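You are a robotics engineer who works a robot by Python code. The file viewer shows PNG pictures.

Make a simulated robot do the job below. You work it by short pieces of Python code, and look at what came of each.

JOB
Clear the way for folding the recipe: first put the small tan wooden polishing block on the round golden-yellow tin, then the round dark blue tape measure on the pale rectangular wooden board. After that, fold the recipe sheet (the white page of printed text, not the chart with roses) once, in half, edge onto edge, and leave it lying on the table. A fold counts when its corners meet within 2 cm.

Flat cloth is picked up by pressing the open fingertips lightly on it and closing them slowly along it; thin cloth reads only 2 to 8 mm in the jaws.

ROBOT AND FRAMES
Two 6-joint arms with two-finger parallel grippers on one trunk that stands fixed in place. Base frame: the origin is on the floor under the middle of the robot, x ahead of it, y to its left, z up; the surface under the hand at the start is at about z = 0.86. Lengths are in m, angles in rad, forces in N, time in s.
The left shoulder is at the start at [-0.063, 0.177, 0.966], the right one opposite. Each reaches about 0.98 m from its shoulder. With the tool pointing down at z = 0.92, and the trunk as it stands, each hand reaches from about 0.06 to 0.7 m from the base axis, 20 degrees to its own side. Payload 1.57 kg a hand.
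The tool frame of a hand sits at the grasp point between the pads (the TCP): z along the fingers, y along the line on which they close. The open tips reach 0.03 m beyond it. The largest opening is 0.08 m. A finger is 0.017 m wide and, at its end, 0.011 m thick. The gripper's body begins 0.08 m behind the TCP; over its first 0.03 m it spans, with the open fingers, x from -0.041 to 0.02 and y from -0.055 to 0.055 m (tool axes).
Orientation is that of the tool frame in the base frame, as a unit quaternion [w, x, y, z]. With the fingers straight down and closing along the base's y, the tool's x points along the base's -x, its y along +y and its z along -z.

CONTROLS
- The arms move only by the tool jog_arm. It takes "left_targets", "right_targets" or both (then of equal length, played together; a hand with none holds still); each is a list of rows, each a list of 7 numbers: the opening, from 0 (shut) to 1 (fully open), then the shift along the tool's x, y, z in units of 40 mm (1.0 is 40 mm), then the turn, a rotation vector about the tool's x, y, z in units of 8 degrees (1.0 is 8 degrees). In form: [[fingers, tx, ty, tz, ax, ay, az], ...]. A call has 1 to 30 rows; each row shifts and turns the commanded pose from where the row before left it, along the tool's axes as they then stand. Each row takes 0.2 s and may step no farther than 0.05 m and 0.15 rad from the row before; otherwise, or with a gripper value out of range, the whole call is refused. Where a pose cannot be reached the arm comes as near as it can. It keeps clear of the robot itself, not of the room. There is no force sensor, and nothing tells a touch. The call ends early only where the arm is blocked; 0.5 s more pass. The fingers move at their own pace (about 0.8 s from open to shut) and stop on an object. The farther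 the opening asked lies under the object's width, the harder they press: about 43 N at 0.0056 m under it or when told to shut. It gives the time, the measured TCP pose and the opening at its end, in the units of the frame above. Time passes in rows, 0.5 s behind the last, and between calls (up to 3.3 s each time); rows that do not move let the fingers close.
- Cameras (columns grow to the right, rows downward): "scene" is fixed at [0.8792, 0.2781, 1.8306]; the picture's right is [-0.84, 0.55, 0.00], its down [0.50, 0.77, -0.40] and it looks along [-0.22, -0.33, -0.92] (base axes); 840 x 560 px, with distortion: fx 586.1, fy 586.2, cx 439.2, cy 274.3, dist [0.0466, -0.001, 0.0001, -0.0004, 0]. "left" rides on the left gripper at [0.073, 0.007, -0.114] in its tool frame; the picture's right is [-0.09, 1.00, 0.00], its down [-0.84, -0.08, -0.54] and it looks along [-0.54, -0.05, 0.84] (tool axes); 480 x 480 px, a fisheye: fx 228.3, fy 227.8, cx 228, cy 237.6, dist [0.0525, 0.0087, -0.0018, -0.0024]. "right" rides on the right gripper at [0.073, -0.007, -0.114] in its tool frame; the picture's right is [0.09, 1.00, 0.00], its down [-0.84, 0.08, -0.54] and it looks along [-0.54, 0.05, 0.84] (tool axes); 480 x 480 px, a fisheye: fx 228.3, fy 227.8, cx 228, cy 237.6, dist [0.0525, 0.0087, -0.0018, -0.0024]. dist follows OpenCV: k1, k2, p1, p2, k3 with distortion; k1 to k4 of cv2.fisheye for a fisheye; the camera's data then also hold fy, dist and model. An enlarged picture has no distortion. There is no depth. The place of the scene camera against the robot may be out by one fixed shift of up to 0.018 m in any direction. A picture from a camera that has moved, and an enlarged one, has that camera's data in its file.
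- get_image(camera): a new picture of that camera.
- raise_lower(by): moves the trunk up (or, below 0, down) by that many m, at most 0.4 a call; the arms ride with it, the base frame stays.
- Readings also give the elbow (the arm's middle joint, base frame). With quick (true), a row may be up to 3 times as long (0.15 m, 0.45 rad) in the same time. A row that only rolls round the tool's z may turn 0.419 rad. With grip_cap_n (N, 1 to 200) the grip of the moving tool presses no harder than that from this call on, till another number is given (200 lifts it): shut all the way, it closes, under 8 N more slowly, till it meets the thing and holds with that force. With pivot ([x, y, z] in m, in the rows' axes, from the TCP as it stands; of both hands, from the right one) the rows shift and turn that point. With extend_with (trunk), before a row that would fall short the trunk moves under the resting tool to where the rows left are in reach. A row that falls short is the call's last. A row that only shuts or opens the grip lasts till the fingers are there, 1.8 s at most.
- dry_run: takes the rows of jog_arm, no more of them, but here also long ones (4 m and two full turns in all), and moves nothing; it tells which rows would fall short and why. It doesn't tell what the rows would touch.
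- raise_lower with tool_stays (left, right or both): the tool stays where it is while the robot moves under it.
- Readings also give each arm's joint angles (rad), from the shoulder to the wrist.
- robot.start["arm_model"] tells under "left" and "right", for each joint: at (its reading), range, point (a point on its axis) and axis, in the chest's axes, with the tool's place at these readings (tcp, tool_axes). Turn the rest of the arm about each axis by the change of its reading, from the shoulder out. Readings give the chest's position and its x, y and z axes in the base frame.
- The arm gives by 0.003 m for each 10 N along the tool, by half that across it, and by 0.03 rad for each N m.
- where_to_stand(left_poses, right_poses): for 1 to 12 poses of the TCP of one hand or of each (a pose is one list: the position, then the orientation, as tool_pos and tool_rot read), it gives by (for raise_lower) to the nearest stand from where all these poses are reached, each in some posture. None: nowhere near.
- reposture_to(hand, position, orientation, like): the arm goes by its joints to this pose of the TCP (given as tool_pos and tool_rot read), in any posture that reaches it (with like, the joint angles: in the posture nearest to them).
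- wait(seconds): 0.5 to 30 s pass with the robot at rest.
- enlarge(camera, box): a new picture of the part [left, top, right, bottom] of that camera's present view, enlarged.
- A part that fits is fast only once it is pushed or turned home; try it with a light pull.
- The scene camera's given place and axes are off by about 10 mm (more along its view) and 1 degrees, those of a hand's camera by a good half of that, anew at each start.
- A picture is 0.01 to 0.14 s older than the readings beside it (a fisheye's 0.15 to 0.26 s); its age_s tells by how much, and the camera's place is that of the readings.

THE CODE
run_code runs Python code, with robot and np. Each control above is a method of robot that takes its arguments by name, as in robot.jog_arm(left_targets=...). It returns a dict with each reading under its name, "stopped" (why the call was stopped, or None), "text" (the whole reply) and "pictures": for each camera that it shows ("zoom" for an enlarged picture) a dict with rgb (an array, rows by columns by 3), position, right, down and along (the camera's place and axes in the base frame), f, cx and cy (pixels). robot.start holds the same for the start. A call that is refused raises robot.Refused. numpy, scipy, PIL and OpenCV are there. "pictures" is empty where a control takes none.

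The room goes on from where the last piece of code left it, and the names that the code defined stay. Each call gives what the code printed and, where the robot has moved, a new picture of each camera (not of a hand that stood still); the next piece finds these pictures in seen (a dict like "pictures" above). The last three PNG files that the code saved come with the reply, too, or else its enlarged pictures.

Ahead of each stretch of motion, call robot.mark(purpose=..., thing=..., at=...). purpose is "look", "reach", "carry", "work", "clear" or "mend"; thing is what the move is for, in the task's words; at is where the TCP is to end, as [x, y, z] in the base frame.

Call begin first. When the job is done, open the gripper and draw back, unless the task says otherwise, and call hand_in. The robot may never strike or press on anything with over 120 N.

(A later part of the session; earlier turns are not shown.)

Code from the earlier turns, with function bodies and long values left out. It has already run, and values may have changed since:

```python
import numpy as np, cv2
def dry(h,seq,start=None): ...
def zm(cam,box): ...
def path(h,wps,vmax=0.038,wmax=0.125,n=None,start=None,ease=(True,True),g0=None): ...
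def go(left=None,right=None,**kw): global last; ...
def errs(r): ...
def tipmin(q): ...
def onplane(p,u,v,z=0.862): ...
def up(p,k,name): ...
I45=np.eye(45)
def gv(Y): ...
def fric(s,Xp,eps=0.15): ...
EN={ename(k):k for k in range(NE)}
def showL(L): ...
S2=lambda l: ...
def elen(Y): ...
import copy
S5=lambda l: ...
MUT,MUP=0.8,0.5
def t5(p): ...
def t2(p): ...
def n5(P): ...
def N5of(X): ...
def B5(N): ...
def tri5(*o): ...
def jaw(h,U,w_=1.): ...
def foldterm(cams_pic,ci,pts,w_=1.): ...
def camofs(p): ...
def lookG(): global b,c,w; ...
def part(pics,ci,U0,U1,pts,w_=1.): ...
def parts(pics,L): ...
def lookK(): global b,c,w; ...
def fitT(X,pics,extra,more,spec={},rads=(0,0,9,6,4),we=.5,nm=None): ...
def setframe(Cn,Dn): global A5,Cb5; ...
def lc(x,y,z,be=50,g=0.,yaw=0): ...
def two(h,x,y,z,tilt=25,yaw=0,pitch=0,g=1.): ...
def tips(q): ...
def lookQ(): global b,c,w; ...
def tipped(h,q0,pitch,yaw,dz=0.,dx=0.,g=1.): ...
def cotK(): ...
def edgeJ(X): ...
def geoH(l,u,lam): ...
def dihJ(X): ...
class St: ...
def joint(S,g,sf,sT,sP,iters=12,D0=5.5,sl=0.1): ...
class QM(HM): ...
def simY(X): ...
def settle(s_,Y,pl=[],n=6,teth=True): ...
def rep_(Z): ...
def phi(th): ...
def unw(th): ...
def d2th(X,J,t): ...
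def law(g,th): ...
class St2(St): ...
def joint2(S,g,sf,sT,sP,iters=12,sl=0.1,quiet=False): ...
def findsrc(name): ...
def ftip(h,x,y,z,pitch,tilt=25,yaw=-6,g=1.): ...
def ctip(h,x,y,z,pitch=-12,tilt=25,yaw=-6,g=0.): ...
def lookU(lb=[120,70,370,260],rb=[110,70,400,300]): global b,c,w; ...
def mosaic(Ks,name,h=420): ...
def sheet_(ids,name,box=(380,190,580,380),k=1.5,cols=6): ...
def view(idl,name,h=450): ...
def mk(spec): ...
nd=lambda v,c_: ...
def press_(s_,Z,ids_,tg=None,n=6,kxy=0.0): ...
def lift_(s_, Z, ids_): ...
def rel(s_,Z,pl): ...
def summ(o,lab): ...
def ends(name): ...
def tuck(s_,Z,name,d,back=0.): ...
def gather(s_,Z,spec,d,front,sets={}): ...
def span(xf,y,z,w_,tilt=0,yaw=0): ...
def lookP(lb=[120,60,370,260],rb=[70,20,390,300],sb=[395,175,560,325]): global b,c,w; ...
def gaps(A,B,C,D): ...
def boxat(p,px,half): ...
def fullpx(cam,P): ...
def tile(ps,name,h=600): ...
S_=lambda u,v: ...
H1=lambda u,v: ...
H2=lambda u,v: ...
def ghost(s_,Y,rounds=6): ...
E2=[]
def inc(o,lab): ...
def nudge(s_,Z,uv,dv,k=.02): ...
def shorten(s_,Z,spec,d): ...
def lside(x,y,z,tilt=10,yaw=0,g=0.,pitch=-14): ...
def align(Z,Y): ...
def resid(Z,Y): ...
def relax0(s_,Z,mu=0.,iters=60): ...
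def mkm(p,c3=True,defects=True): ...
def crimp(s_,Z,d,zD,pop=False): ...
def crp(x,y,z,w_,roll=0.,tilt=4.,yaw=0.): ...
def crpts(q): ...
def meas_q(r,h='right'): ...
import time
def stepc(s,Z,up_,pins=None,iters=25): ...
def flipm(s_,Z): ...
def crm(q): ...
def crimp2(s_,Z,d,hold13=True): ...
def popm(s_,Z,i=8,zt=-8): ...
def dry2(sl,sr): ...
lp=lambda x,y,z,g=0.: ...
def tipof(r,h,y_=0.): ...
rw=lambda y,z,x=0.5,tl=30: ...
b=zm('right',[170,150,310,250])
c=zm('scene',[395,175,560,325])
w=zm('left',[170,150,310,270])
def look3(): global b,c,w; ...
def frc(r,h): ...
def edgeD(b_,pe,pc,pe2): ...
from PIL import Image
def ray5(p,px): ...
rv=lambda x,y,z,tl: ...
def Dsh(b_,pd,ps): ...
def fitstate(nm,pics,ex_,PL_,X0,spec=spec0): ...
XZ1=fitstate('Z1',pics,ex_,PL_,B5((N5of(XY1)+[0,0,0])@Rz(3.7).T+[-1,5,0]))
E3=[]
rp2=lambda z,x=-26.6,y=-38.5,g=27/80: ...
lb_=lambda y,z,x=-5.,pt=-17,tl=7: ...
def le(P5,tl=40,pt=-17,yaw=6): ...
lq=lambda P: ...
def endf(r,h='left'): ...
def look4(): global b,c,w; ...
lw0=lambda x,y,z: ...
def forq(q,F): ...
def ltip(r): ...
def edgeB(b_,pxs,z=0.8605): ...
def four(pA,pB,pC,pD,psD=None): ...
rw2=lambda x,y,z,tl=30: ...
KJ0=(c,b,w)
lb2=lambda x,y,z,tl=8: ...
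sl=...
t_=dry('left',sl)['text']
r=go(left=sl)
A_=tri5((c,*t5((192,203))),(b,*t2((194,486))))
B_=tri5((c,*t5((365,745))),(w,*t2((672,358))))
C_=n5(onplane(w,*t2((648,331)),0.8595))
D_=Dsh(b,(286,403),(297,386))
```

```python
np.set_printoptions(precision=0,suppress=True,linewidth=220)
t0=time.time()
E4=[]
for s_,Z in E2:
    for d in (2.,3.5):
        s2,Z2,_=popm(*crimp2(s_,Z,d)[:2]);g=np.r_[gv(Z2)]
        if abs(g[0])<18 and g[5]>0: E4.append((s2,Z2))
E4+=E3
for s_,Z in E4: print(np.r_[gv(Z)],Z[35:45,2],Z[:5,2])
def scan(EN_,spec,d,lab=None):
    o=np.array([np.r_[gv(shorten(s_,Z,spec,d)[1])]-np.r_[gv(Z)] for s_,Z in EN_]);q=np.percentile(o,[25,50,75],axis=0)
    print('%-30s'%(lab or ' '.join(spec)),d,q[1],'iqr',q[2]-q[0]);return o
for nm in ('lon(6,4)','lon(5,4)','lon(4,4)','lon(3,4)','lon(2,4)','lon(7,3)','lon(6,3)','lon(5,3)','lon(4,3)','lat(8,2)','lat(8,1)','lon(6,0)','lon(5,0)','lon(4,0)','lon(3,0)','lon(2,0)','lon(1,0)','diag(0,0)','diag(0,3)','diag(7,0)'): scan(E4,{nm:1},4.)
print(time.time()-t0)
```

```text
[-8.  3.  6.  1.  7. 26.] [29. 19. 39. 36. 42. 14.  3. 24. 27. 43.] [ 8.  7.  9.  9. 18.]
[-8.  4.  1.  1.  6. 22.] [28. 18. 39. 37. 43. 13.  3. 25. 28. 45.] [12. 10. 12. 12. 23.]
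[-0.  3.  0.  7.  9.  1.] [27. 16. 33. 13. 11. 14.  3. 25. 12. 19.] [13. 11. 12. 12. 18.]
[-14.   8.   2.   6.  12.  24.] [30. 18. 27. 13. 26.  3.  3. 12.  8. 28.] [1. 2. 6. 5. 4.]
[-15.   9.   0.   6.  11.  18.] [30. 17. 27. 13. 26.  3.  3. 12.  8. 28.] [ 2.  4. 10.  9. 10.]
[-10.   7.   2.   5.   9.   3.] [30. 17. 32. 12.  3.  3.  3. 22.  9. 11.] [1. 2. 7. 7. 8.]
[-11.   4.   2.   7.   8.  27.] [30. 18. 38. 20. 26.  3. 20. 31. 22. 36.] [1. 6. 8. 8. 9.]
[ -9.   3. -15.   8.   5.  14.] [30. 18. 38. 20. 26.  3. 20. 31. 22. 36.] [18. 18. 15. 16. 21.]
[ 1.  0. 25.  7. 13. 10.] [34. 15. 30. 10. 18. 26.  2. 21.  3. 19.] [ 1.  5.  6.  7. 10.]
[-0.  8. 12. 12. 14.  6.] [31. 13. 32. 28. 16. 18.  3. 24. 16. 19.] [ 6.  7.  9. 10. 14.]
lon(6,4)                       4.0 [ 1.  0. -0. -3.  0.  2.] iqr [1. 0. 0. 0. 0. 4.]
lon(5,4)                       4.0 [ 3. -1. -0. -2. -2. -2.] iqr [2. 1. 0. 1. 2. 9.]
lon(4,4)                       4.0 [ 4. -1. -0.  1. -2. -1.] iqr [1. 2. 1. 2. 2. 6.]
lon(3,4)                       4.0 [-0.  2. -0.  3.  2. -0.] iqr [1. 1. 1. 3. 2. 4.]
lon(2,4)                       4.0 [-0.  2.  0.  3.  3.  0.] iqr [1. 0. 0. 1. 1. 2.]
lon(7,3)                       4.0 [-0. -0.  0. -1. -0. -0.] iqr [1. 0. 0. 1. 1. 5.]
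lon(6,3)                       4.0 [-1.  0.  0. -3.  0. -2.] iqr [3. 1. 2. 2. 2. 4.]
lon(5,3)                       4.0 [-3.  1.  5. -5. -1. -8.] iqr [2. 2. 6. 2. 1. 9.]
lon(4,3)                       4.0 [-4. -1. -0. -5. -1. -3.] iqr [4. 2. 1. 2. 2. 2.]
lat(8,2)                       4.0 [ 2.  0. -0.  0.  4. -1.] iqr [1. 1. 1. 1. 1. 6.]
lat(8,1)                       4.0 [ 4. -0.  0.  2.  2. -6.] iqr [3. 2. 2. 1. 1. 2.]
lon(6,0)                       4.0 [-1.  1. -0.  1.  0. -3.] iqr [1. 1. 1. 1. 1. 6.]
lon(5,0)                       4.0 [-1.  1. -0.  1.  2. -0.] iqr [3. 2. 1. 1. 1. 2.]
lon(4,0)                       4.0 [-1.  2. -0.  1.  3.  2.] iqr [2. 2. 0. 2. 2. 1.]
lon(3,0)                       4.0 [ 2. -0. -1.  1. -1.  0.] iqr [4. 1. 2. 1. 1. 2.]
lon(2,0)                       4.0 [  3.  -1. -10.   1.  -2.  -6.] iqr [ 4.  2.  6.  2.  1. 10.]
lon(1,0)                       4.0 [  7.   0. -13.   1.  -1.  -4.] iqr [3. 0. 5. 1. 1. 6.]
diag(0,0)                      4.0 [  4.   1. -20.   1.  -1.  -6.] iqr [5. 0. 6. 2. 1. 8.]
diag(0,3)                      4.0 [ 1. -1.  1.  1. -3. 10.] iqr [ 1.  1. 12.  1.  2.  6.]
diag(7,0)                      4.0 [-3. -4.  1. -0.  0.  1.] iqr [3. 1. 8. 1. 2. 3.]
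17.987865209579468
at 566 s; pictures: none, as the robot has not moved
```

```python
TRI=np.array([[5*i+j,5*i+j+5,5*i+j+1] for i in range(8) for j in range(4)]+[[5*i+j+6,5*i+j+1,5*i+j+5] for i in range(8) for j in range(4)])
TRl=TRI[TRI.max(1)<20];TRu=TRI[TRI.min(1)>=30]
def cpairs(Z):
    rows=[]
    for ids_,TR,sg in ((range(30,45),TRl,1),(range(0,10),TRu,-1)):
        P=Z[TR][:,:,:2];M=np.stack([P[:,1]-P[:,0],P[:,2]-P[:,0]],2);det=M[:,0,0]*M[:,1,1]-M[:,0,1]*M[:,1,0]+1e-9
        for i in ids_:
            d=Z[i,:2]-P[:,0];u=(d[:,0]*M[:,1,1]-d[:,1]*M[:,0,1])/det;v=(M[:,0,0]*d[:,1]-M[:,1,0]*d[:,0])/det;bc=np.c_[1-u-v,u,v];k=np.argmax(bc.min(1))
            if bc[k].min()>-0.08:
                W=np.zeros(45);W[i]=sg;W[TR[k]]-=sg*bc[k];rows.append(W)
    return np.array(rows) if rows else np.zeros((0,45))
iz=np.arange(2,135,3)
def stepk(s,Z,pins=None,iters=25):
    s.pin(pins) if pins else s.pin([(I45[0],Z[0],[0,0,0])]);f0=fric(s,Z);Wc=cpairs(Z)
    def f(X,En,G,H):
        En,G,H=f0(X,En,G,H);pen=np.minimum(Wc@X[:,2]-1.5,0);En+=.15*pen@pen;G[:,2]+=.3*Wc.T@pen
        if H is not None: Wa=Wc[pen<0];H[np.ix_(iz,iz)]+=.3*Wa.T@Wa
        return En,G,H
    s.extra=f;Z=s.relax(Z,iters=iters,tol=1e-4);s.extra=None;return Z
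def settlek(s_,Z,n=5):
    for i in range(n): Z=stepk(s_,Z,None,30)
    return Z
def shortenk(s_,Z,spec,d):
    s_=copy.copy(s_);s_.L=s_.L.copy();L0=s_.L.copy()
    for a in (.15,.33,.66,1):
        for k,f_ in spec.items(): s_.L[EN[k]]=L0[EN[k]]-a*d*f_
        Z=stepk(s_,Z)
    return s_,settlek(s_,Z,3)
t0=time.time();E5=[]
for s_,Z in E4:
    Z=Z.copy();Z[30:45,2]+=3;Z=settlek(s_,Z,6);print(np.r_[gv(Z)],Z[35:45,2],Z[:5,2]);E5.append((s_,Z))
def scank(EN_,spec,d,lab=None):
    o=np.array([np.r_[gv(shortenk(s_,Z,spec,d)[1])]-np.r_[gv(Z)] for s_,Z in EN_]);q=np.percentile(o,[25,50,75],axis=0)
    print('%-30s'%(lab or ' '.join(spec)),d,q[1],'iqr',q[2]-q[0]);return o
for nm in ('lon(6,4)','lon(5,4)','lon(4,4)','lon(6,3)','lon(5,3)','lon(4,3)','lon(5,2)','lon(4,2)','lat(8,1)','lon(6,0)','lon(3,0)','lon(2,0)','lon(1,0)','diag(0,0)','lat(0,1)','lat(0,2)','diag(0,3)'): scank(E5,{nm:1},4.)
print(time.time()-t0)
```

```text
[-7.  3. 10.  0.  7. 30.] [31. 21. 41. 39. 45. 17.  6. 28. 30. 47.] [ 7.  5.  8.  9. 18.]
[-8.  4.  9. -1.  6. 29.] [32. 22. 44. 42. 48. 19.  8. 31. 34. 51.] [10.  8. 10. 12. 23.]
[-1.  4. 10.  7.  9.  8.] [32. 21. 38. 18. 16. 20.  9. 32. 18. 25.] [10.  8. 10. 11. 18.]
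[-14.   8.   2.   6.  12.  25.] [30. 18. 27. 13. 26.  3.  3. 12.  8. 28.] [1. 2. 6. 5. 4.]
[-15.   9.   1.   6.  11.  20.] [30. 18. 28. 14. 27.  3.  4. 13.  9. 29.] [ 2.  3.  9.  9. 10.]
[-7.  5.  2.  6.  8.  7.] [29. 16. 33. 14.  6.  3.  3. 24. 12. 15.] [1. 2. 7. 7. 8.]
[-11.   4.   2.   8.   8.  27.] [30. 18. 38. 20. 26.  3. 20. 31. 22. 36.] [1. 6. 8. 8. 9.]
[-10.   3.   0.   7.   5.  20.] [33. 21. 41. 24. 30.  6. 24. 36. 27. 41.] [ 6. 12. 12. 14. 21.]
[-6.  2. 24.  3. 14. 12.] [39. 17. 32. 13. 19. 25.  3. 23.  6. 22.] [1. 1. 4. 5. 9.]
[-1.  9. 18. 11. 14.  9.] [33. 16. 34. 31. 19. 22.  6. 27. 19. 23.] [ 4.  5.  8.  9. 13.]
lon(6,4)                       4.0 [ 1. -0. -0. -3.  0.  2.] iqr [0. 1. 1. 1. 0. 3.]
lon(5,4)                       4.0 [ 3. -1. -0. -2. -2.  0.] iqr [3. 1. 1. 1. 1. 8.]
lon(4,4)                       4.0 [ 5. -2. -0. -0. -2.  0.] iqr [2. 1. 0. 2. 2. 2.]
lon(6,3)                       4.0 [-1.  0. -0. -3.  1. -1.] iqr [4. 1. 2. 3. 1. 5.]
lon(5,3)                       4.0 [-5.  2.  4. -6. -0. -5.] iqr [ 4.  2. 10.  2.  1. 12.]
lon(4,3)                       4.0 [-5. -1. -0. -5. -1. -2.] iqr [6. 2. 1. 2. 2. 7.]
lon(5,2)                       4.0 [-1.  1. -1.  2.  5.  5.] iqr [7. 4. 9. 4. 1. 6.]
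lon(4,2)                       4.0 [-5.  4.  0. -2.  3.  1.] iqr [3. 3. 2. 2. 2. 5.]
lat(8,1)                       4.0 [ 4. -1.  0.  2.  2. -6.] iqr [3. 2. 1. 2. 1. 3.]
lon(6,0)                       4.0 [-1.  2. -0.  1.  1. -3.] iqr [1. 1. 1. 3. 1. 6.]
lon(3,0)                       4.0 [ 4. -1. -1.  1. -2.  0.] iqr [4. 1. 2. 2. 1. 2.]
lon(2,0)                       4.0 [ 5. -2. -4.  0. -2. -1.] iqr [4. 2. 4. 1. 3. 6.]
lon(1,0)                       4.0 [ 7. -1. -5. -1. -2.  3.] iqr [2. 0. 7. 1. 1. 5.]
diag(0,0)                      4.0 [  4.  -0. -10.  -1.  -2.   2.] iqr [3. 0. 9. 2. 1. 6.]
lat(0,1)                       4.0 [ 3.  4. -9. -2. -2.  4.] iqr [3. 0. 8. 1. 1. 6.]
lat(0,2)                       4.0 [ 0.  3. -1. -1. -3.  1.] iqr [4. 1. 5. 3. 2. 4.]
diag(0,3)                      4.0 [ 1. -1.  1.  1. -3.  9.] iqr [1. 1. 4. 2. 2. 5.]
9.095021486282349
at 566 s; pictures: none, as the robot has not moved
```

```python
np.set_printoptions(precision=1,suppress=True,linewidth=220)
rv2=lambda x,y,z,tl:ctip('right',x-10,y,z,0,tl,5)
sr=path('right',[rv2(-6,-205,58,24),rv2(12,-158,44,18),rv2(14.5,-149,20,16),rv2(14,-149,-3.5,16)],vmax=0.012)
t_=dry('right',sr)['text'];print(len(sr),t_,[round((tipmin(q)-0.861)*1000) for q in sr])
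assert t_.startswith('every')
robot.mark(purpose='mend',thing='recipe sheet',at=[float(v) for v in sr[-1][0]])
r=go(right=sr);errs(r);print(tipof(r,'right'),frc(r,'right'))
lookP(lb=[70,130,310,330],rb=[100,70,420,330])
```

```text
15 every row is in reach [53, 55, 57, 58, 58, 57, 54, 51, 46, 38, 27, 15, 5, -1, -3]
left [0.7 0.  0.9] err mm [-0.5 -0.1 -0.8] rot deg [-0.1  0.1 -0.4] w 0.0
right [ 0.7 -0.2  0.9] err mm [0.  1.3 2.9] rot deg [0.1 0.3 0.1] w 0.0
stopped: None clock 569.0 chest [-0.0919, 0.0002, 0.97]
left [-0.5 -0.1 -0.8] [-2.4  0.8 -6.2] 0.0
right [0.  1.3 2.9] [2.2 4.5 2. ] 0.0
[  13.4 -146.9   -0.6] [-3.  10.2 11.6]
at 569 s; pictures: scene, right, c.png, l.png, r.png
```

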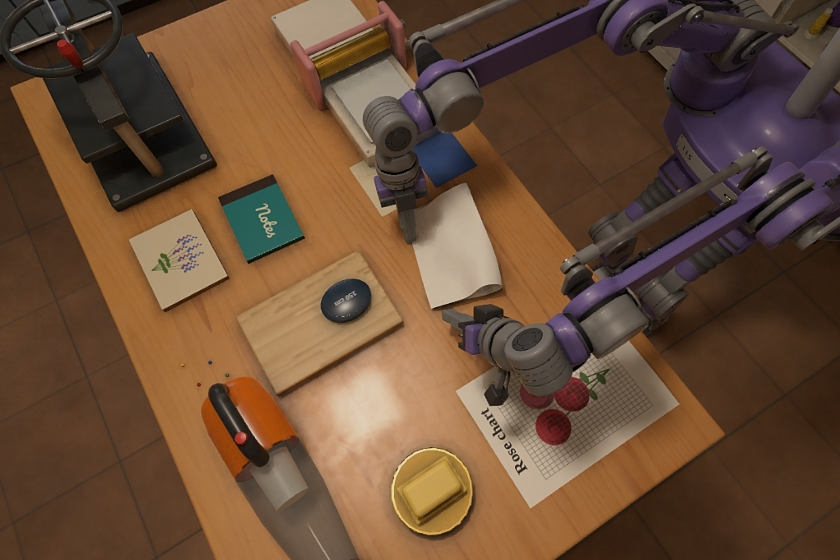

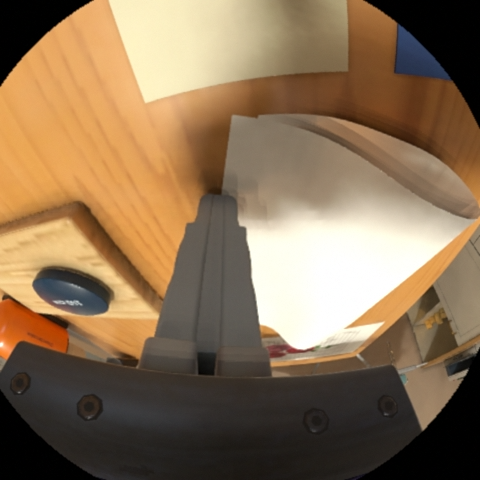

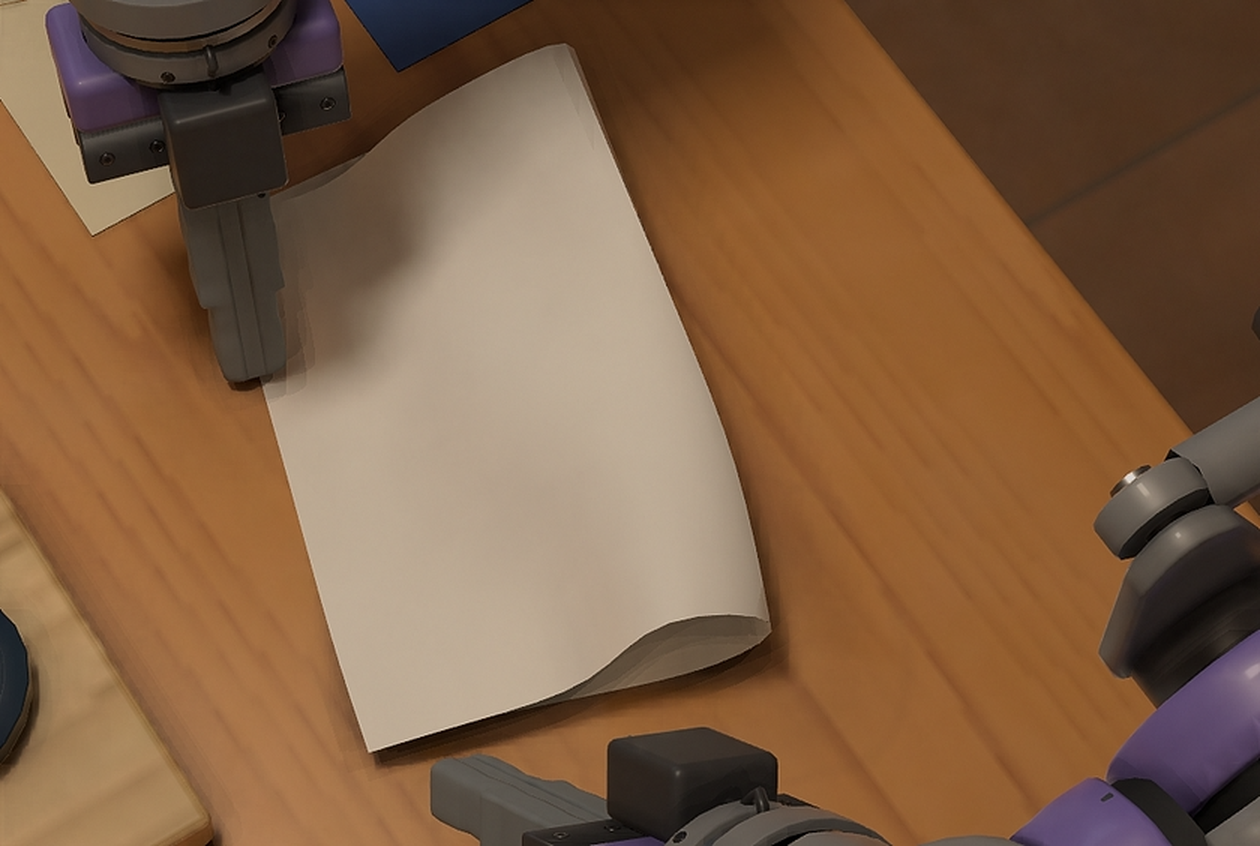

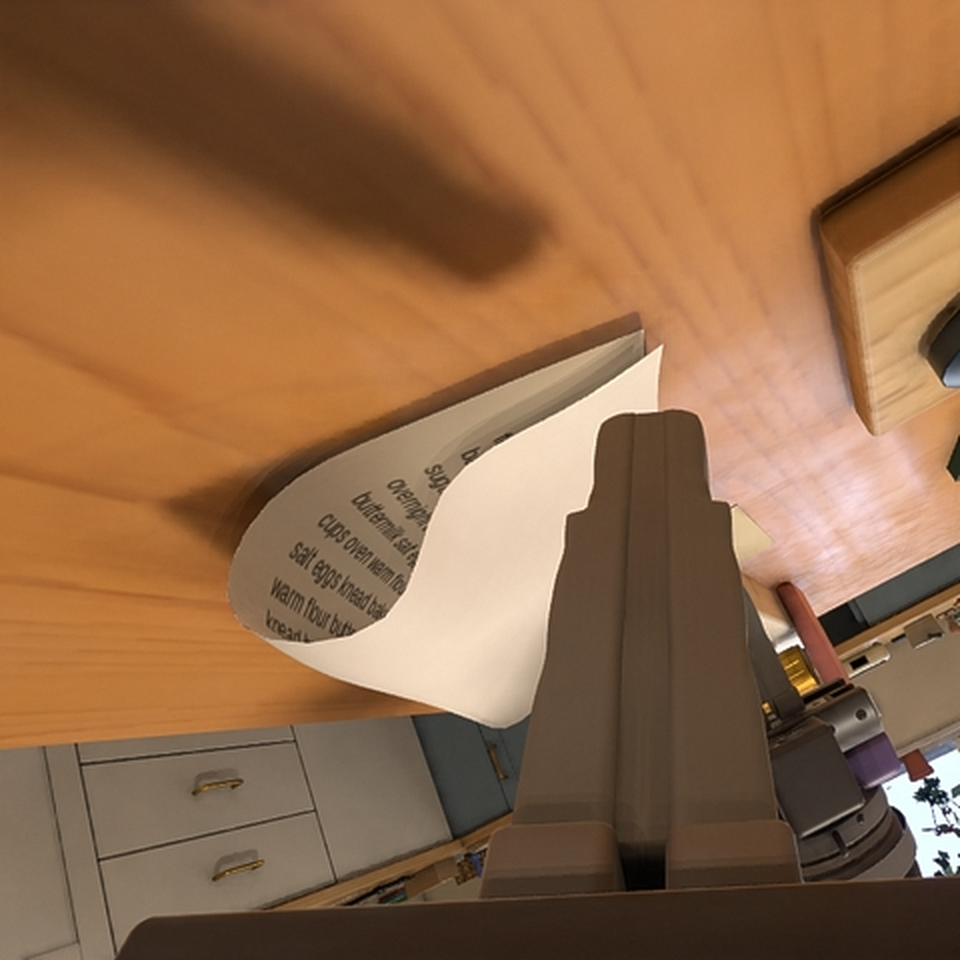

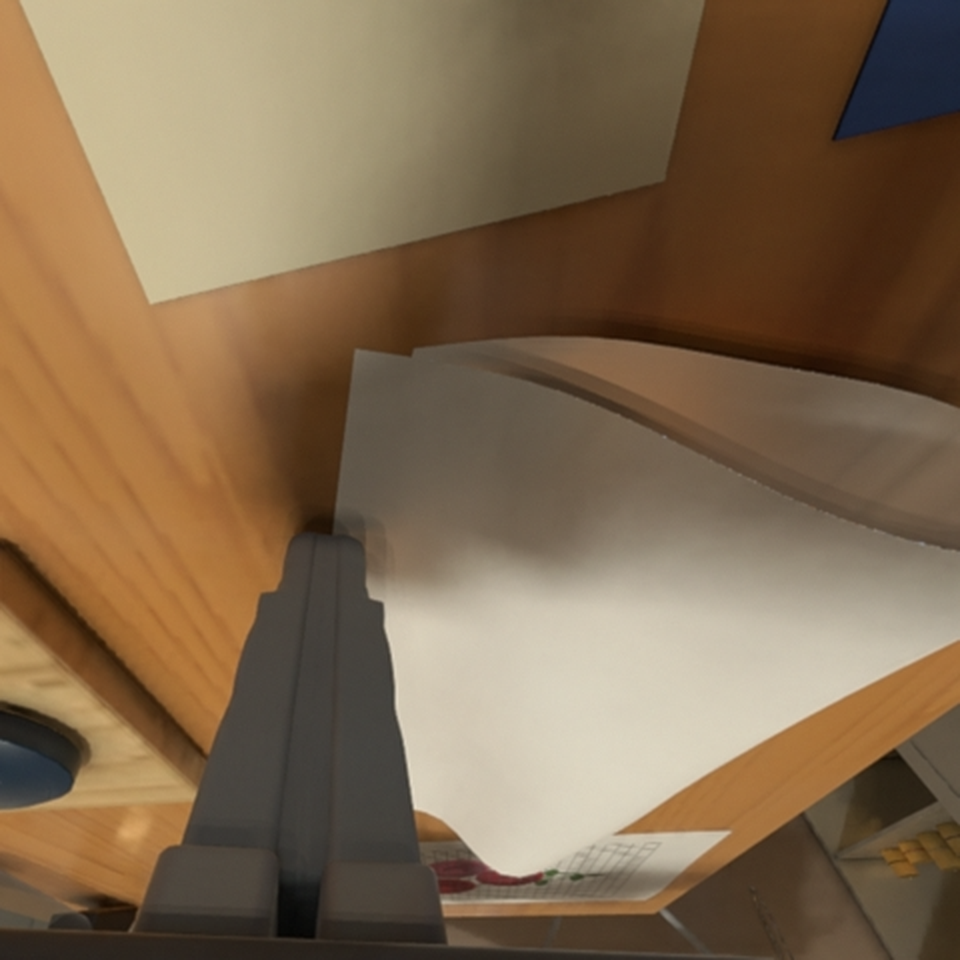

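```python
KK0=(c,b,w)
print('A flat',n5(onplane(b,*t2((355,349)),0.8615)),'D',n5(onplane(b,*t2((414,347)),0.8605)),'edge',[n5(onplane(b,*t2(p_),0.863)).round(1) for p_ in ((450,362),(510,376),(560,392))])
sr=[rv2(14,-149,z_,16) for z_ in (-2,0,2,4.5,7.5,11,15,19.5,25)]
sr+=path('right',[rv2(14,-156,42,16),two('right',6,-185,56,18,5,0,0.3),two('right',0,-212,52,20,5,0,0.5)],start=sr[-1][:2],g0=0.,vmax=0.013,ease=(False,True))
t_=dry('right',sr)['text'];print(len(sr),t_,[round((tipmin(q)-0.861)*1000) for q in sr])
assert t_.startswith('every')
robot.mark(purpose='clear',thing='recipe sheet',at=[float(v) for v in sr[-1][0]])
r=go(right=sr);errs(r)
lookP(lb=[70,130,310,330],rb=[120,100,380,300])
```

```text
A flat [  17.6 -194.1    0.5] D [   5.5 -196.4   -0.5] edge [array([  -2.3, -195.8,    2. ]), array([ -15.7, -195.5,    2. ]), array([ -27.8, -194.4,    2. ])]
17 every row is in reach [-2, 0, 2, 5, 8, 11, 15, 19, 25, 37, 47, 53, 56, 56, 55, 53, 52]
left [0.7 0.  0.9] err mm [-0.1 -0.1 -1.2] rot deg [-0.2  0.1 -0.5] w 0.0
right [ 0.6 -0.2  0.9] err mm [0.5 0.  0.4] rot deg [-0.   0.1  0.2] w 0.0426
stopped: None clock 573.4 chest [-0.0916, 0.0001, 0.9699]
left [-0.1 -0.1 -1.2] [-3.7  1.7 -8.4] 0.0
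right [0.5 0.  0.4] [-0.   1.5  2.8] 0.0426
at 573 s; pictures: scene, right, c.png, l.png, r.png
```

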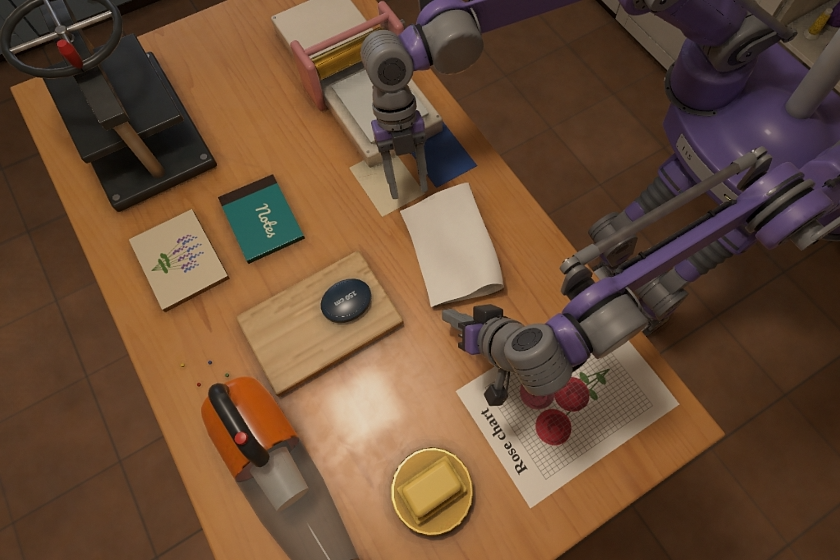

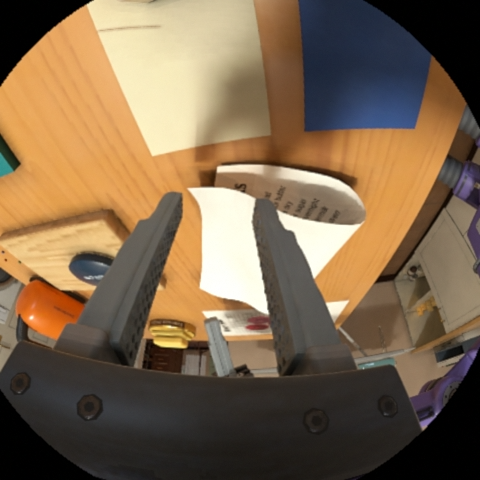

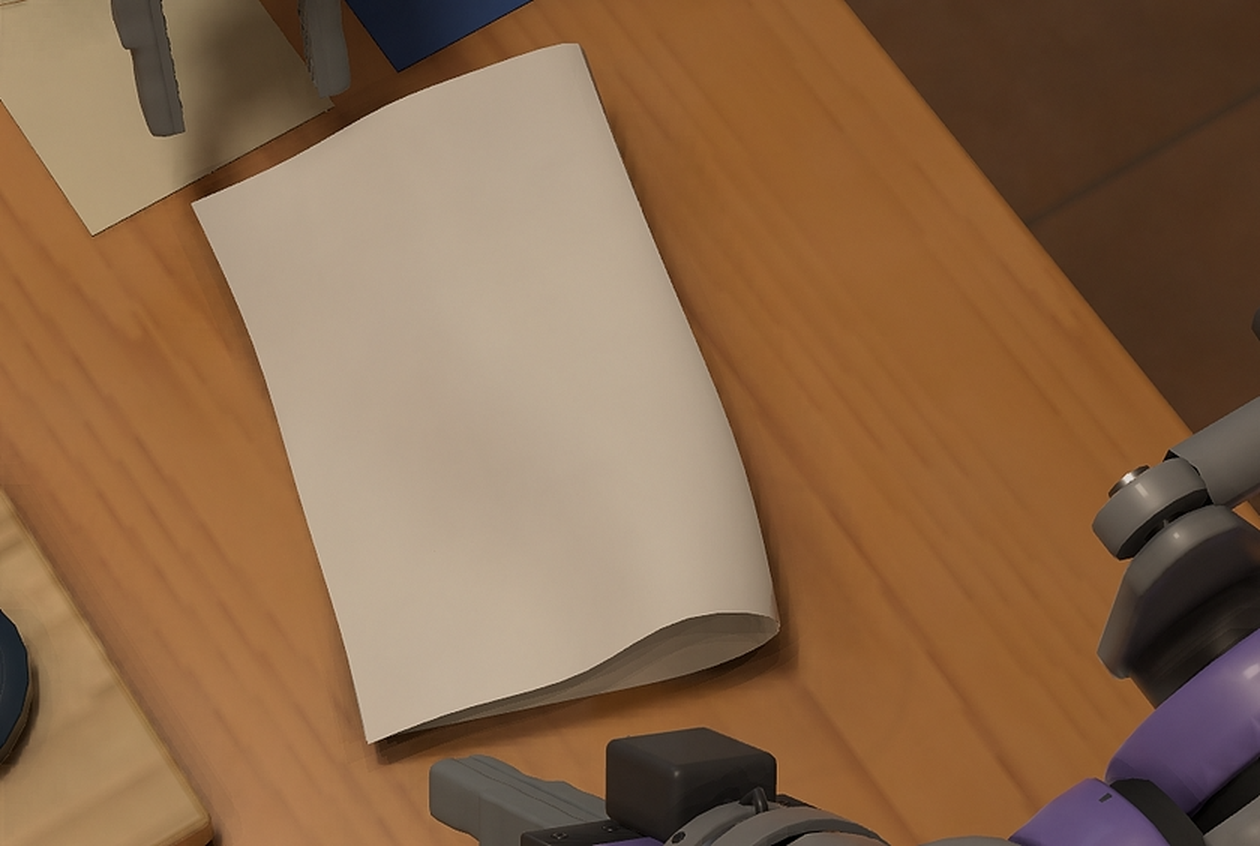

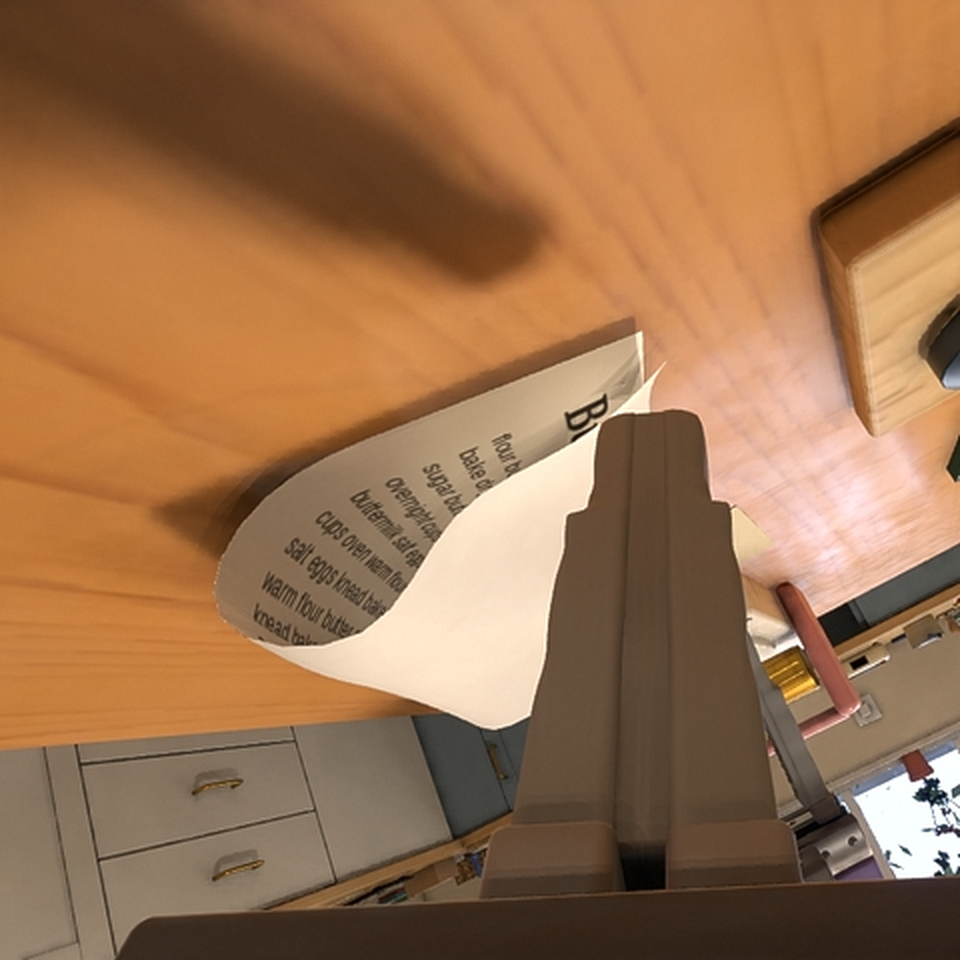

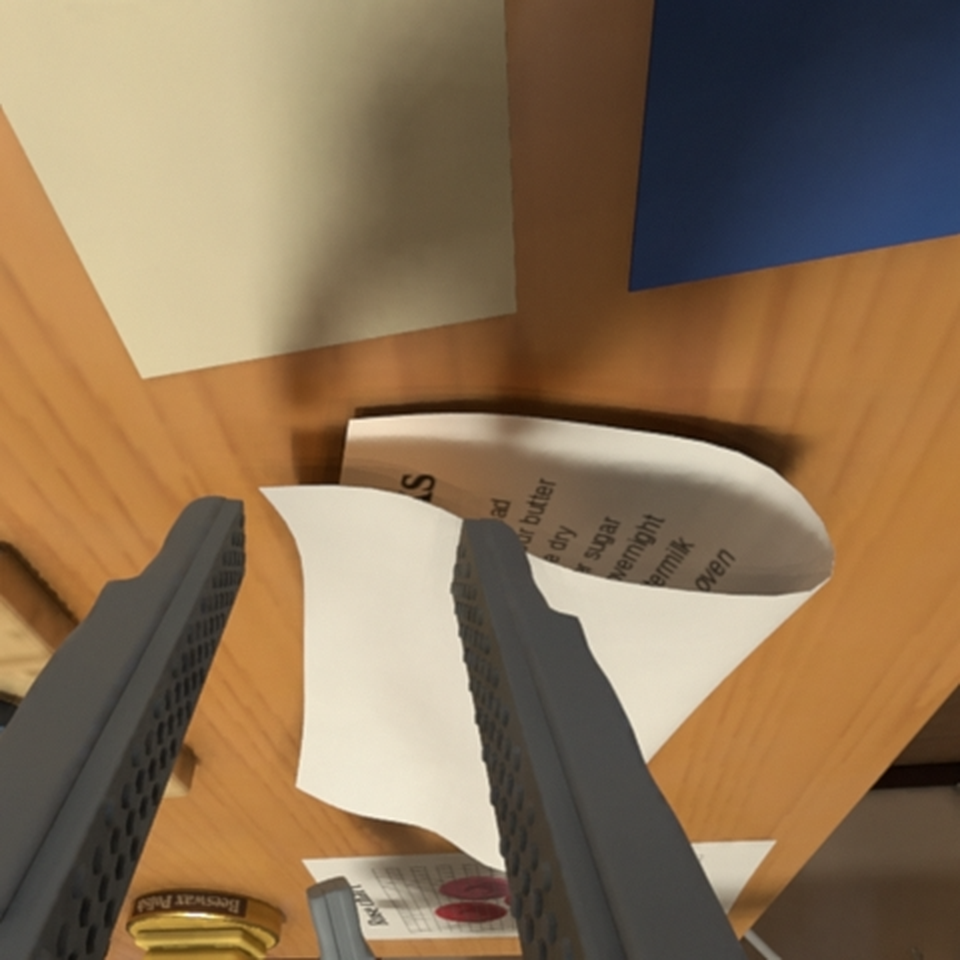

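```python
KL0=(c,b,w)
np.set_printoptions(precision=0,suppress=True,linewidth=220)
pics=list(KL0)
ex_=[(0,np.array([[297,0],[297,210],[148.5,210],[148.5,0]]),S5([(368,744),(191,203),(578,44),(779,626)]),2),
(2,np.array([[297,0],[0,0.],[148.5,0]]),S2([(666,361),(643,331),(216,594)]),2),(1,np.array([[148.5,210],[0,210],[297,210],[297,0]]),S2([(833,570),(349,420),(259,487),(296,787)]),2)]
PL_=[(0,'N',S5([(212,248),(238,305),(262,370),(283,440),(302,510),(322,580),(342,645),(357,700)]),1.5),
(0,'Lu',S5([(420,723),(480,704),(540,688),(590,667),(640,638),(690,618),(735,612),(765,617)]),2),(0,'Ll',S5([(470,717),(560,701),(650,684),(720,665),(760,644)]),1.5),
(0,'Ru',S5([(240,181),(300,153),(360,120),(420,91),(480,69),(530,53)]),1.5),(0,'V',S5([(603,110),(640,205),(680,305),(715,400),(743,485),(765,565)]),1),
(2,'Lu',S2([(255,640),(290,647),(325,645),(360,633),(390,609),(420,566),(455,517),(500,483),(550,455),(595,429),(640,393)]),2),(2,'Ll',S2([(225,552),(255,511),(300,473),(360,441),(440,408),(540,370),(600,347)]),2),
(2,'N',S2([(655,388),(650,407)]),1),(2,'Ru',S2([(470,724),(497,728),(522,720)]),.6),
(1,'Ru',S2([(310,486),(360,488),(410,498),(455,516),(560,563),(620,582),(690,593),(760,595),(810,591)]),2),(1,'Rl',S2([(420,414),(480,414),(560,421),(640,432),(710,443),(760,463),(800,496),(825,535)]),2),
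(1,'F',S2([(345,450),(340,480)]),1),(1,'N',S2([(280,514),(296,545),(304,590),(305,660),(303,730)]),1.5),(1,'Lu',S2([(340,807),(390,821),(430,828),(470,855),(495,867)]),.8)]
spec4={(3,4):-11.,(4,8):-9.5,(40,41):-7.5,(36,40):-6.}
XZ4=fitstate('Z4',pics,ex_,PL_,B5(N5of(XZ1)+[2,-8,0]),spec4)
np.set_printoptions(precision=1,suppress=True,linewidth=220);showL(elen(XZ4))
```

```text
[2, 2] 66.2 [ 3.  7.  1.  0.  1.  0.  3.  1.  0.  0.  9.  1.  0.  0.  2.  1.  0.  1.  1. 29.  0.  4.  2.]
Z4
[[   1.   -4.   -1.    1.  -56.    7.    2. -107.   17.    3. -159.   23.    3. -193.   -1.]
 [ -35.   -4.   -1.  -35.  -57.   -1.  -33. -109.    4.  -35. -159.   19.  -27. -210.   13.]
 [ -70.   -4.   -1.  -71.  -58.   -1.  -70. -110.   -1.  -68. -162.    2.  -63. -212.   14.]
 [-104.   -4.    3. -107.  -57.    1. -106. -110.    4. -104. -162.    7.  -98. -213.   16.]
 [-131.   -5.   26. -132.  -56.   29. -126. -108.   35. -119. -159.   41. -111. -208.   50.]
 [-101.   -5.   54.  -97.  -53.   40.  -90. -103.   46.  -82. -153.   35.  -77. -201.   54.]
 [ -68.   -0.   31.  -68.  -50.   17.  -55.  -95.   39.  -48. -145.   49.  -43. -198.   47.]
 [ -32.    3.   29.  -34.  -44.    6.  -27.  -95.   15.  -16. -143.   32.  -13. -195.   28.]
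 [   1.    4.   16.    2.  -39.    3.    7.  -90.    0.   10. -141.    5.   23. -187.   25.]]
0 lat  lon [ 11.   1. -51.] dia [-13. -11.  18.  43.]
1 lat [ 12.  20.  -2. -52.] lon [  5.  17. -13.] dia [ -0. -10. -23.  35.]
2 lat [ 6. 10. 33.  6.] lon [3. 0. 9.] dia [-5.  5.  1. -6.]
3 lat [37. 43. 51. 64.] lon [ 1. -5. -0.] dia [11. 10. 11.  5.]
4 lat [ 87. 105.  95. 116.] lon [-21.  -0. -23.] dia [ 34.  -0.  32. -20.]
5 lat [ 51.  56.   3. -13.] lon [-23.  38. -11.] dia [  4. -35. -41.  41.]
6 lat [-34.   7.  63.  15.] lon [-54.  -1.  22.] dia [ 19.  31. -18.   5.]
7 lat [  0. -37.  -4.  15.] lon [-27. -24.   7.] dia [-16.  23.  29. -50.]
8 lat  lon  dia 
(array([-0.,  7., 16.]), array([20.,  6., 25.]))
diag dir {np.int64(-1)}
0 lat [  0.4  -0.3  -0.3 -11.3] | lon [-1.1 -0.5 -0.1  0.5 -0.4] | dia [-0.9 -0.2 -0.3 -9.9]
1 lat [ 0.4 -0.3 -0.3 -0.5] | lon [-2.5 -1.1 -0.1  0.3 -0.7] | dia [-0.9 -0.3 -0.4  0.3]
2 lat [ 0.7 -0.4 -0.1 -0.8] | lon [-3.  -0.4 -0.4 -0.7 -1.6] | dia [-1.5 -0.   0.2  0.8]
3 lat [ 1.  -0.  -0.  -0.7] | lon [-1.5  0.2 -0.4 -0.3 -0.2] | dia [-1.3  0.2 -0.1 -1. ]
4 lat [-0.6  0.1 -1.5 -1.7] | lon [ 4.3 -0.7  0.7  0.4 -2.7] | dia [ 1.1 -2.  -1.5 -0.6]
5 lat [-1.6 -2.  -0.8 -0.3] | lon [ 3.9 -0.  -0.2  0.  -2. ] | dia [-2.7  0.1  0.  -1.1]
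6 lat [-1.  -0.7 -0.7  0.2] | lon [-1.4 -0.2 -0.3 -0.4 -1.3] | dia [ 0.5  0.   0.  -1. ]
7 lat [-1.1 -0.2 -0.4  0.7] | lon [-1.8 -0.9 -0.2  0.3 -0.4] | dia [-4.9 -0.2  0.7 -1.1]
8 lat [-8.  -0.6 -1.1 -0.9] | lon  | dia
at 573 s; pictures: none, as the robot has not moved
```

```python
zs=zm('scene',[385,200,465,315]);im_=zs['rgb'].astype(float)
import cv2
g_=im_[...,0];g_=cv2.GaussianBlur(g_,(0,0),1.0);v_=np.clip((g_-95)/(175-95),0,1)*255
Image.fromarray(v_.astype(np.uint8)).resize((1260,846),Image.LANCZOS).save('c.png')
zr=zm('right',[140,130,260,310]);up(zr,2,'r.png')
```

```text
at 573 s; pictures: c.png, r.png
```

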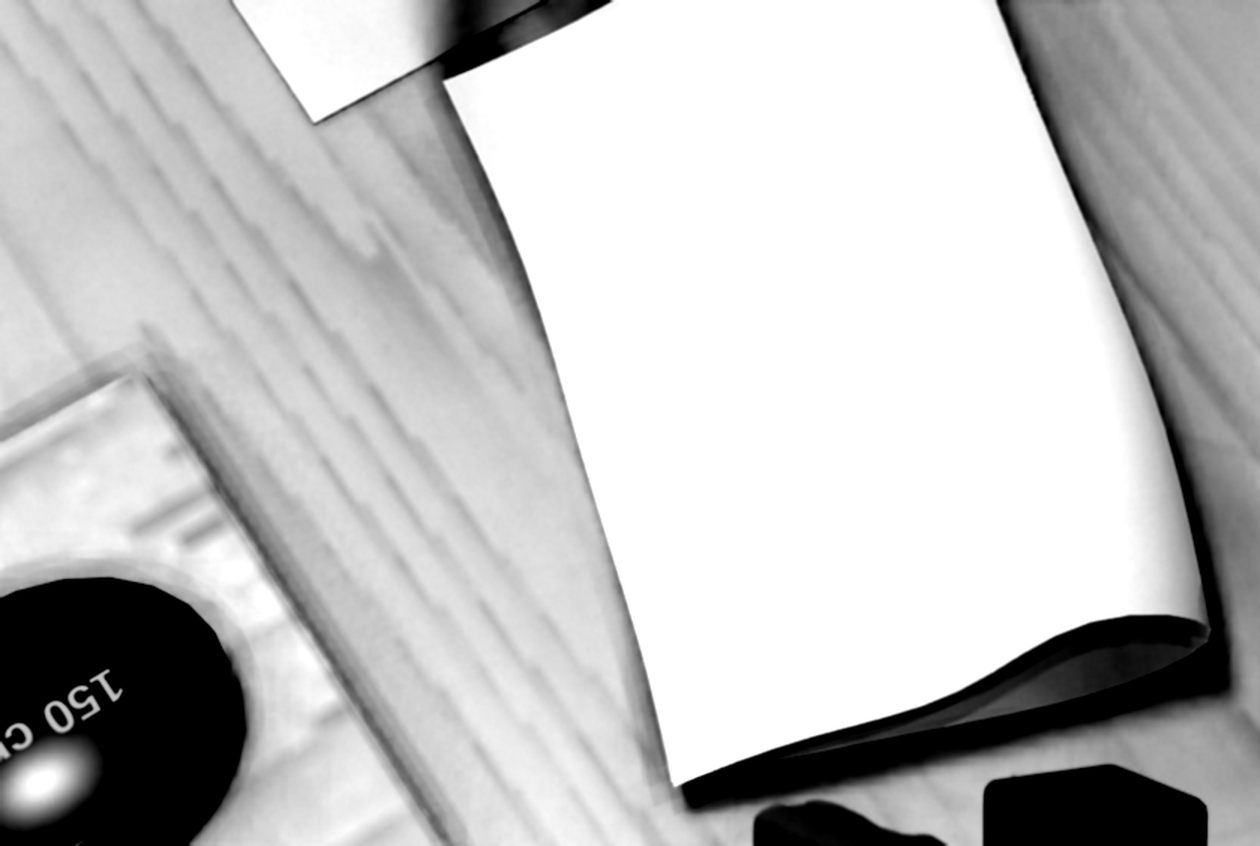

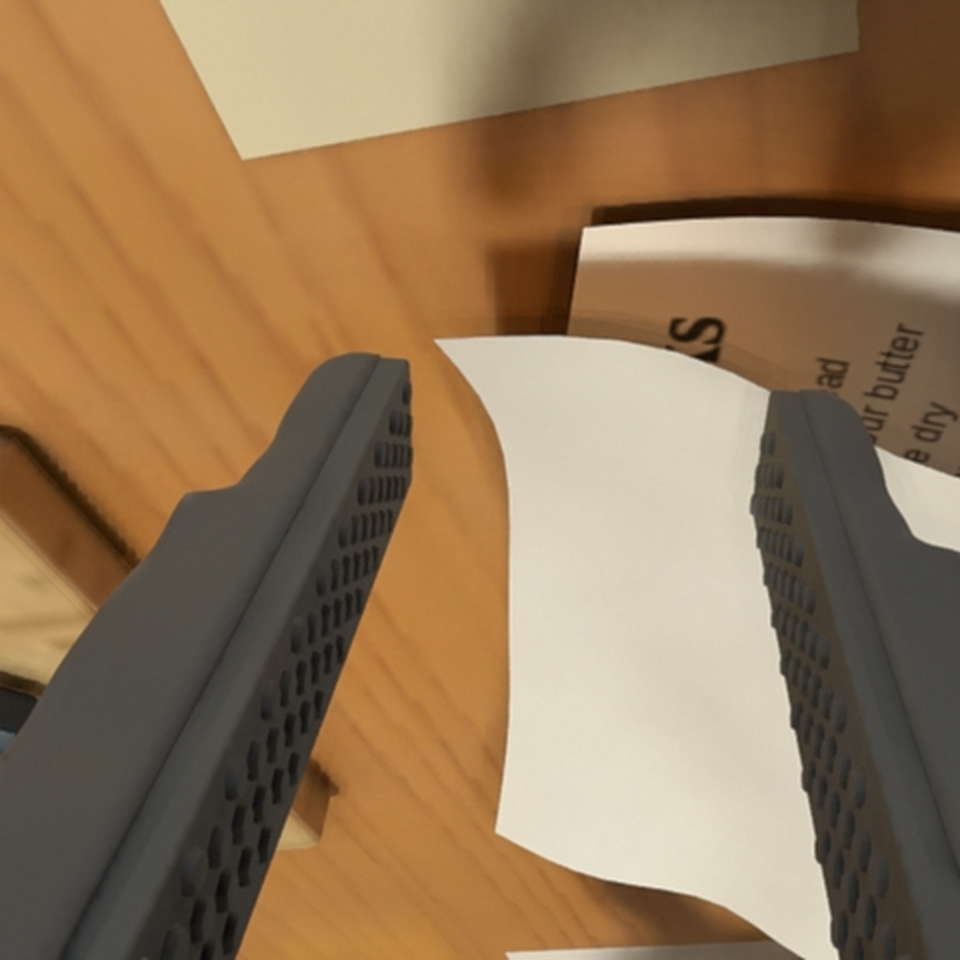

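```python
np.set_printoptions(precision=0,suppress=True,linewidth=220)
def pressk(s_,Z,ids_,zt=3.,n=6,kz=1.,kxy=.001):
    P0=Z[ids_].copy();tg=P0*[1,1,0]+[0,0,1]*np.broadcast_to(np.array(zt,float),len(ids_))[:,None]
    for a in np.linspace(0,1,n+1)[1:]: Z=stepk(s_,Z,[(I45[i],p,[kxy,kxy,kz]) for i,p in zip(ids_,P0+a*(tg-P0))],30)
    return Z
def relk(s_,Z,ids_):
    P=Z[ids_].copy()
    for k_ in (.1,.03,.01,.003,.001,.0003): Z=stepk(s_,Z,[(I45[i],p,[k_*.01,k_*.01,k_]) for i,p in zip(ids_,P)])
    return settlek(s_,Z,5)
MUP0=MUP;MUP=0.05
t0=time.time();E6=[]
for s_,Z in E5:
    Z=settlek(s_,Z,6);Zp=pressk(s_,Z,[36,41],0.,kz=3);Z2=relk(s_,Zp,[36,41]);Zq=pressk(s_,Z,[37],2.,kz=3);Z3=relk(s_,Zq,[37])
    print(np.r_[gv(Z)],Z[40:,2],'| pinned',Zp[[25,30,35,40],2],'->',np.r_[gv(Z2)],Z2[40:,2],'| c2 ->',np.r_[gv(Z3)],Z3[40:,2]);E6.append((s_,Z))
print(time.time()-t0)
```

```text
[-7.  3. 10.  0.  7. 30.] [17.  6. 28. 30. 47.] | pinned [18.  4.  2. 20.] -> [-7.  3. 10.  0.  7. 30.] [17.  6. 28. 30. 47.] | c2 -> [ 3.  0. 51. 10. 10. 10.] [60. 51. 17. 14. 27.]
[-8.  4.  9. -1.  6. 29.] [19.  8. 31. 34. 51.] | pinned [16.  3.  2. 19.] -> [-8.  4.  9. -1.  6. 29.] [19.  8. 31. 34. 51.] | c2 -> [ 1.  1. 50.  9.  8.  9.] [63. 55. 21. 19. 31.]
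[-1.  4. 10.  7.  9.  8.] [20.  9. 32. 18. 25.] | pinned [16.  3. 13.  2.] -> [-1.  3. 10.  7.  9.  8.] [20.  9. 32. 18. 25.] | c2 -> [-1.  3. 10.  7.  9.  8.] [20.  9. 32. 18. 25.]
[-14.   8.   2.   6.  12.  25.] [ 3.  3. 12.  8. 28.] | pinned [15.  2. 17.  2.] -> [-14.   8.   2.   6.  12.  25.] [ 3.  3. 12.  8. 28.] | c2 -> [ 2. -0. 44.  2. 12. 30.] [45. 34.  4. 14. 31.]
[-15.   9.   1.   6.  11.  20.] [ 3.  4. 13.  9. 29.] | pinned [14.  2. 17.  2.] -> [-15.   9.   1.   6.  11.  20.] [ 3.  4. 13.  9. 29.] | c2 -> [ 1. -0. 38.  2. 10. 20.] [53. 42. 12. 23. 40.]
[-7.  5.  2.  6.  8.  7.] [ 3.  3. 24. 12. 15.] | pinned [16.  3. 19.  2.] -> [-3.  5.  2.  7.  8.  9.] [ 3.  3. 26. 14. 17.] | c2 -> [ 2. -6. 48. -4.  8.  7.] [58. 43.  8. 10. 22.]
[-11.   4.   2.   8.   8.  27.] [ 3. 20. 31. 22. 36.] | pinned [32. 19. 21.  2.] -> [-8. -3.  2. -5. -1.  9.] [ 3. 16. 23.  9. 18.] | c2 -> [-16.   6. -10. -10.  24.  65.] [ 3. 33. 39. 54. 81.]
[-10.   3.   0.   7.   5.  20.] [ 6. 24. 36. 27. 41.] | pinned [31. 17. 20.  2.] -> [-8. -3.  1. -5. -4.  5.] [ 8. 22. 29. 16. 26.] | c2 -> [-15.   6. -15. -10.  24.  62.] [ 3. 33. 40. 55. 83.]
[-6.  2. 24.  3. 14. 12.] [25.  3. 23.  6. 22.] | pinned [30.  3.  2. 25.] -> [-11.  10.  16.  11.  16.  14.] [17.  3. 12.  3. 22.] | c2 -> [-6. -3. 45. -6. 11. 27.] [46. 34.  3. 17. 36.]
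[-1.  9. 18. 11. 14.  9.] [22.  6. 27. 19. 23.] | pinned [15.  3. 15.  3.] -> [-1.  9. 18. 11. 14.  9.] [22.  6. 27. 19. 23.] | c2 -> [-293.   -6.    7. -284.   -3.  -15.] [25. 39. 47. 37. 18.]
3.3499646186828613
at 573 s; pictures: none, as the robot has not moved
```

```python
def deficit(lat,dg,lon=37.125,l3=37.125,l13=52.5):
    return 90-np.degrees(np.arccos((l3**2+dg**2-lat**2)/(2*l3*dg))+np.arccos((l13**2+dg**2-lon**2)/(2*l13*dg)))
np.set_printoptions(precision=1,suppress=True,linewidth=220)
print([(dg,round(deficit(41.5,dg),1)) for dg in (58,57,56,55,54,53,52,51,50,48,46)])
np.set_printoptions(precision=0,suppress=True,linewidth=220)
t0=time.time()
def setL(s_,Z,tg,n=6,pins=None):
    s_=copy.copy(s_);s_.L=s_.L.copy();L0=s_.L.copy()
    for a in np.linspace(0,1,n+1)[1:]:
        for k,v in tg.items(): s_.L[EN[k]]=L0[EN[k]]+a*(v-L0[EN[k]])
        Z=stepk(s_,Z,pins)
    return s_,Z
res={}
for mi,(s_,Z) in enumerate(E6):
    out=[]
    for dg in (57,55,53,51,49,46):
        pins=[(I45[i],Z[i]*[1,1,0]+[0,0,1],[.02,.02,1]) for i in (3,8)]
        s2,Z2=setL(s_,Z,{'lat(0,3)':41.5,'diag(0,3)':dg},pins=pins);Z2=relk(s2,Z2,[3,8]);res[mi,dg]=(s2,Z2);out.append(np.r_[np.r_[gv(Z2)],Z2[[4,3,8,9,14,19],2]])
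    res[mi]=np.array(out)
print(np.median([res[i]-np.r_[res[i][0,:6],np.zeros(6)] for i in range(len(E6))],0));print(np.array([res[i][:,6] for i in range(len(E6))]).T)
print(time.time()-t0)
```

```text
[(58, np.float64(5.7)), (57, np.float64(4.0)), (56, np.float64(2.3)), (55, np.float64(0.7)), (54, np.float64(-0.9)), (53, np.float64(-2.4)), (52, np.float64(-3.9)), (51, np.float64(-5.4)), (50, np.float64(-6.9)), (48, np.float64(-9.7)), (46, np.float64(-12.4))]
[[ 0.  0.  0.  0.  0.  0. 11.  9. -0.  6.  4.  4.]
 [ 1. -1.  1.  1. -1.  5.  1.  4.  2.  1.  1.  2.]
 [ 1. -1. -0.  2. -3.  7.  2. 11.  4.  1.  1.  1.]
 [ 1. -1.  0.  5. -1.  9.  1.  1.  4. 15.  2.  1.]
 [-0. -1.  1.  8. -1.  8.  0.  1.  5. 19.  5.  2.]
 [-1. -1.  1. 12. -2.  9.  0.  1.  6. 24.  7.  2.]]
[[16. 16. 17.  7.  7. 11. 11. 16.  1. 10.]
 [ 5.  5.  6.  1.  1.  3.  1.  1.  1.  1.]
 [ 2.  2.  1.  2.  2.  1.  5.  5.  1.  1.]
 [ 1.  1.  1.  1.  1.  0.  1.  1.  1.  0.]
 [ 1.  1.  1.  0.  0.  0.  0.  0.  1.  0.]
 [ 1.  1.  1.  0.  0.  0.  0.  0.  1.  0.]]
7.5531980991363525
at 573 s; pictures: none, as the robot has not moved
```

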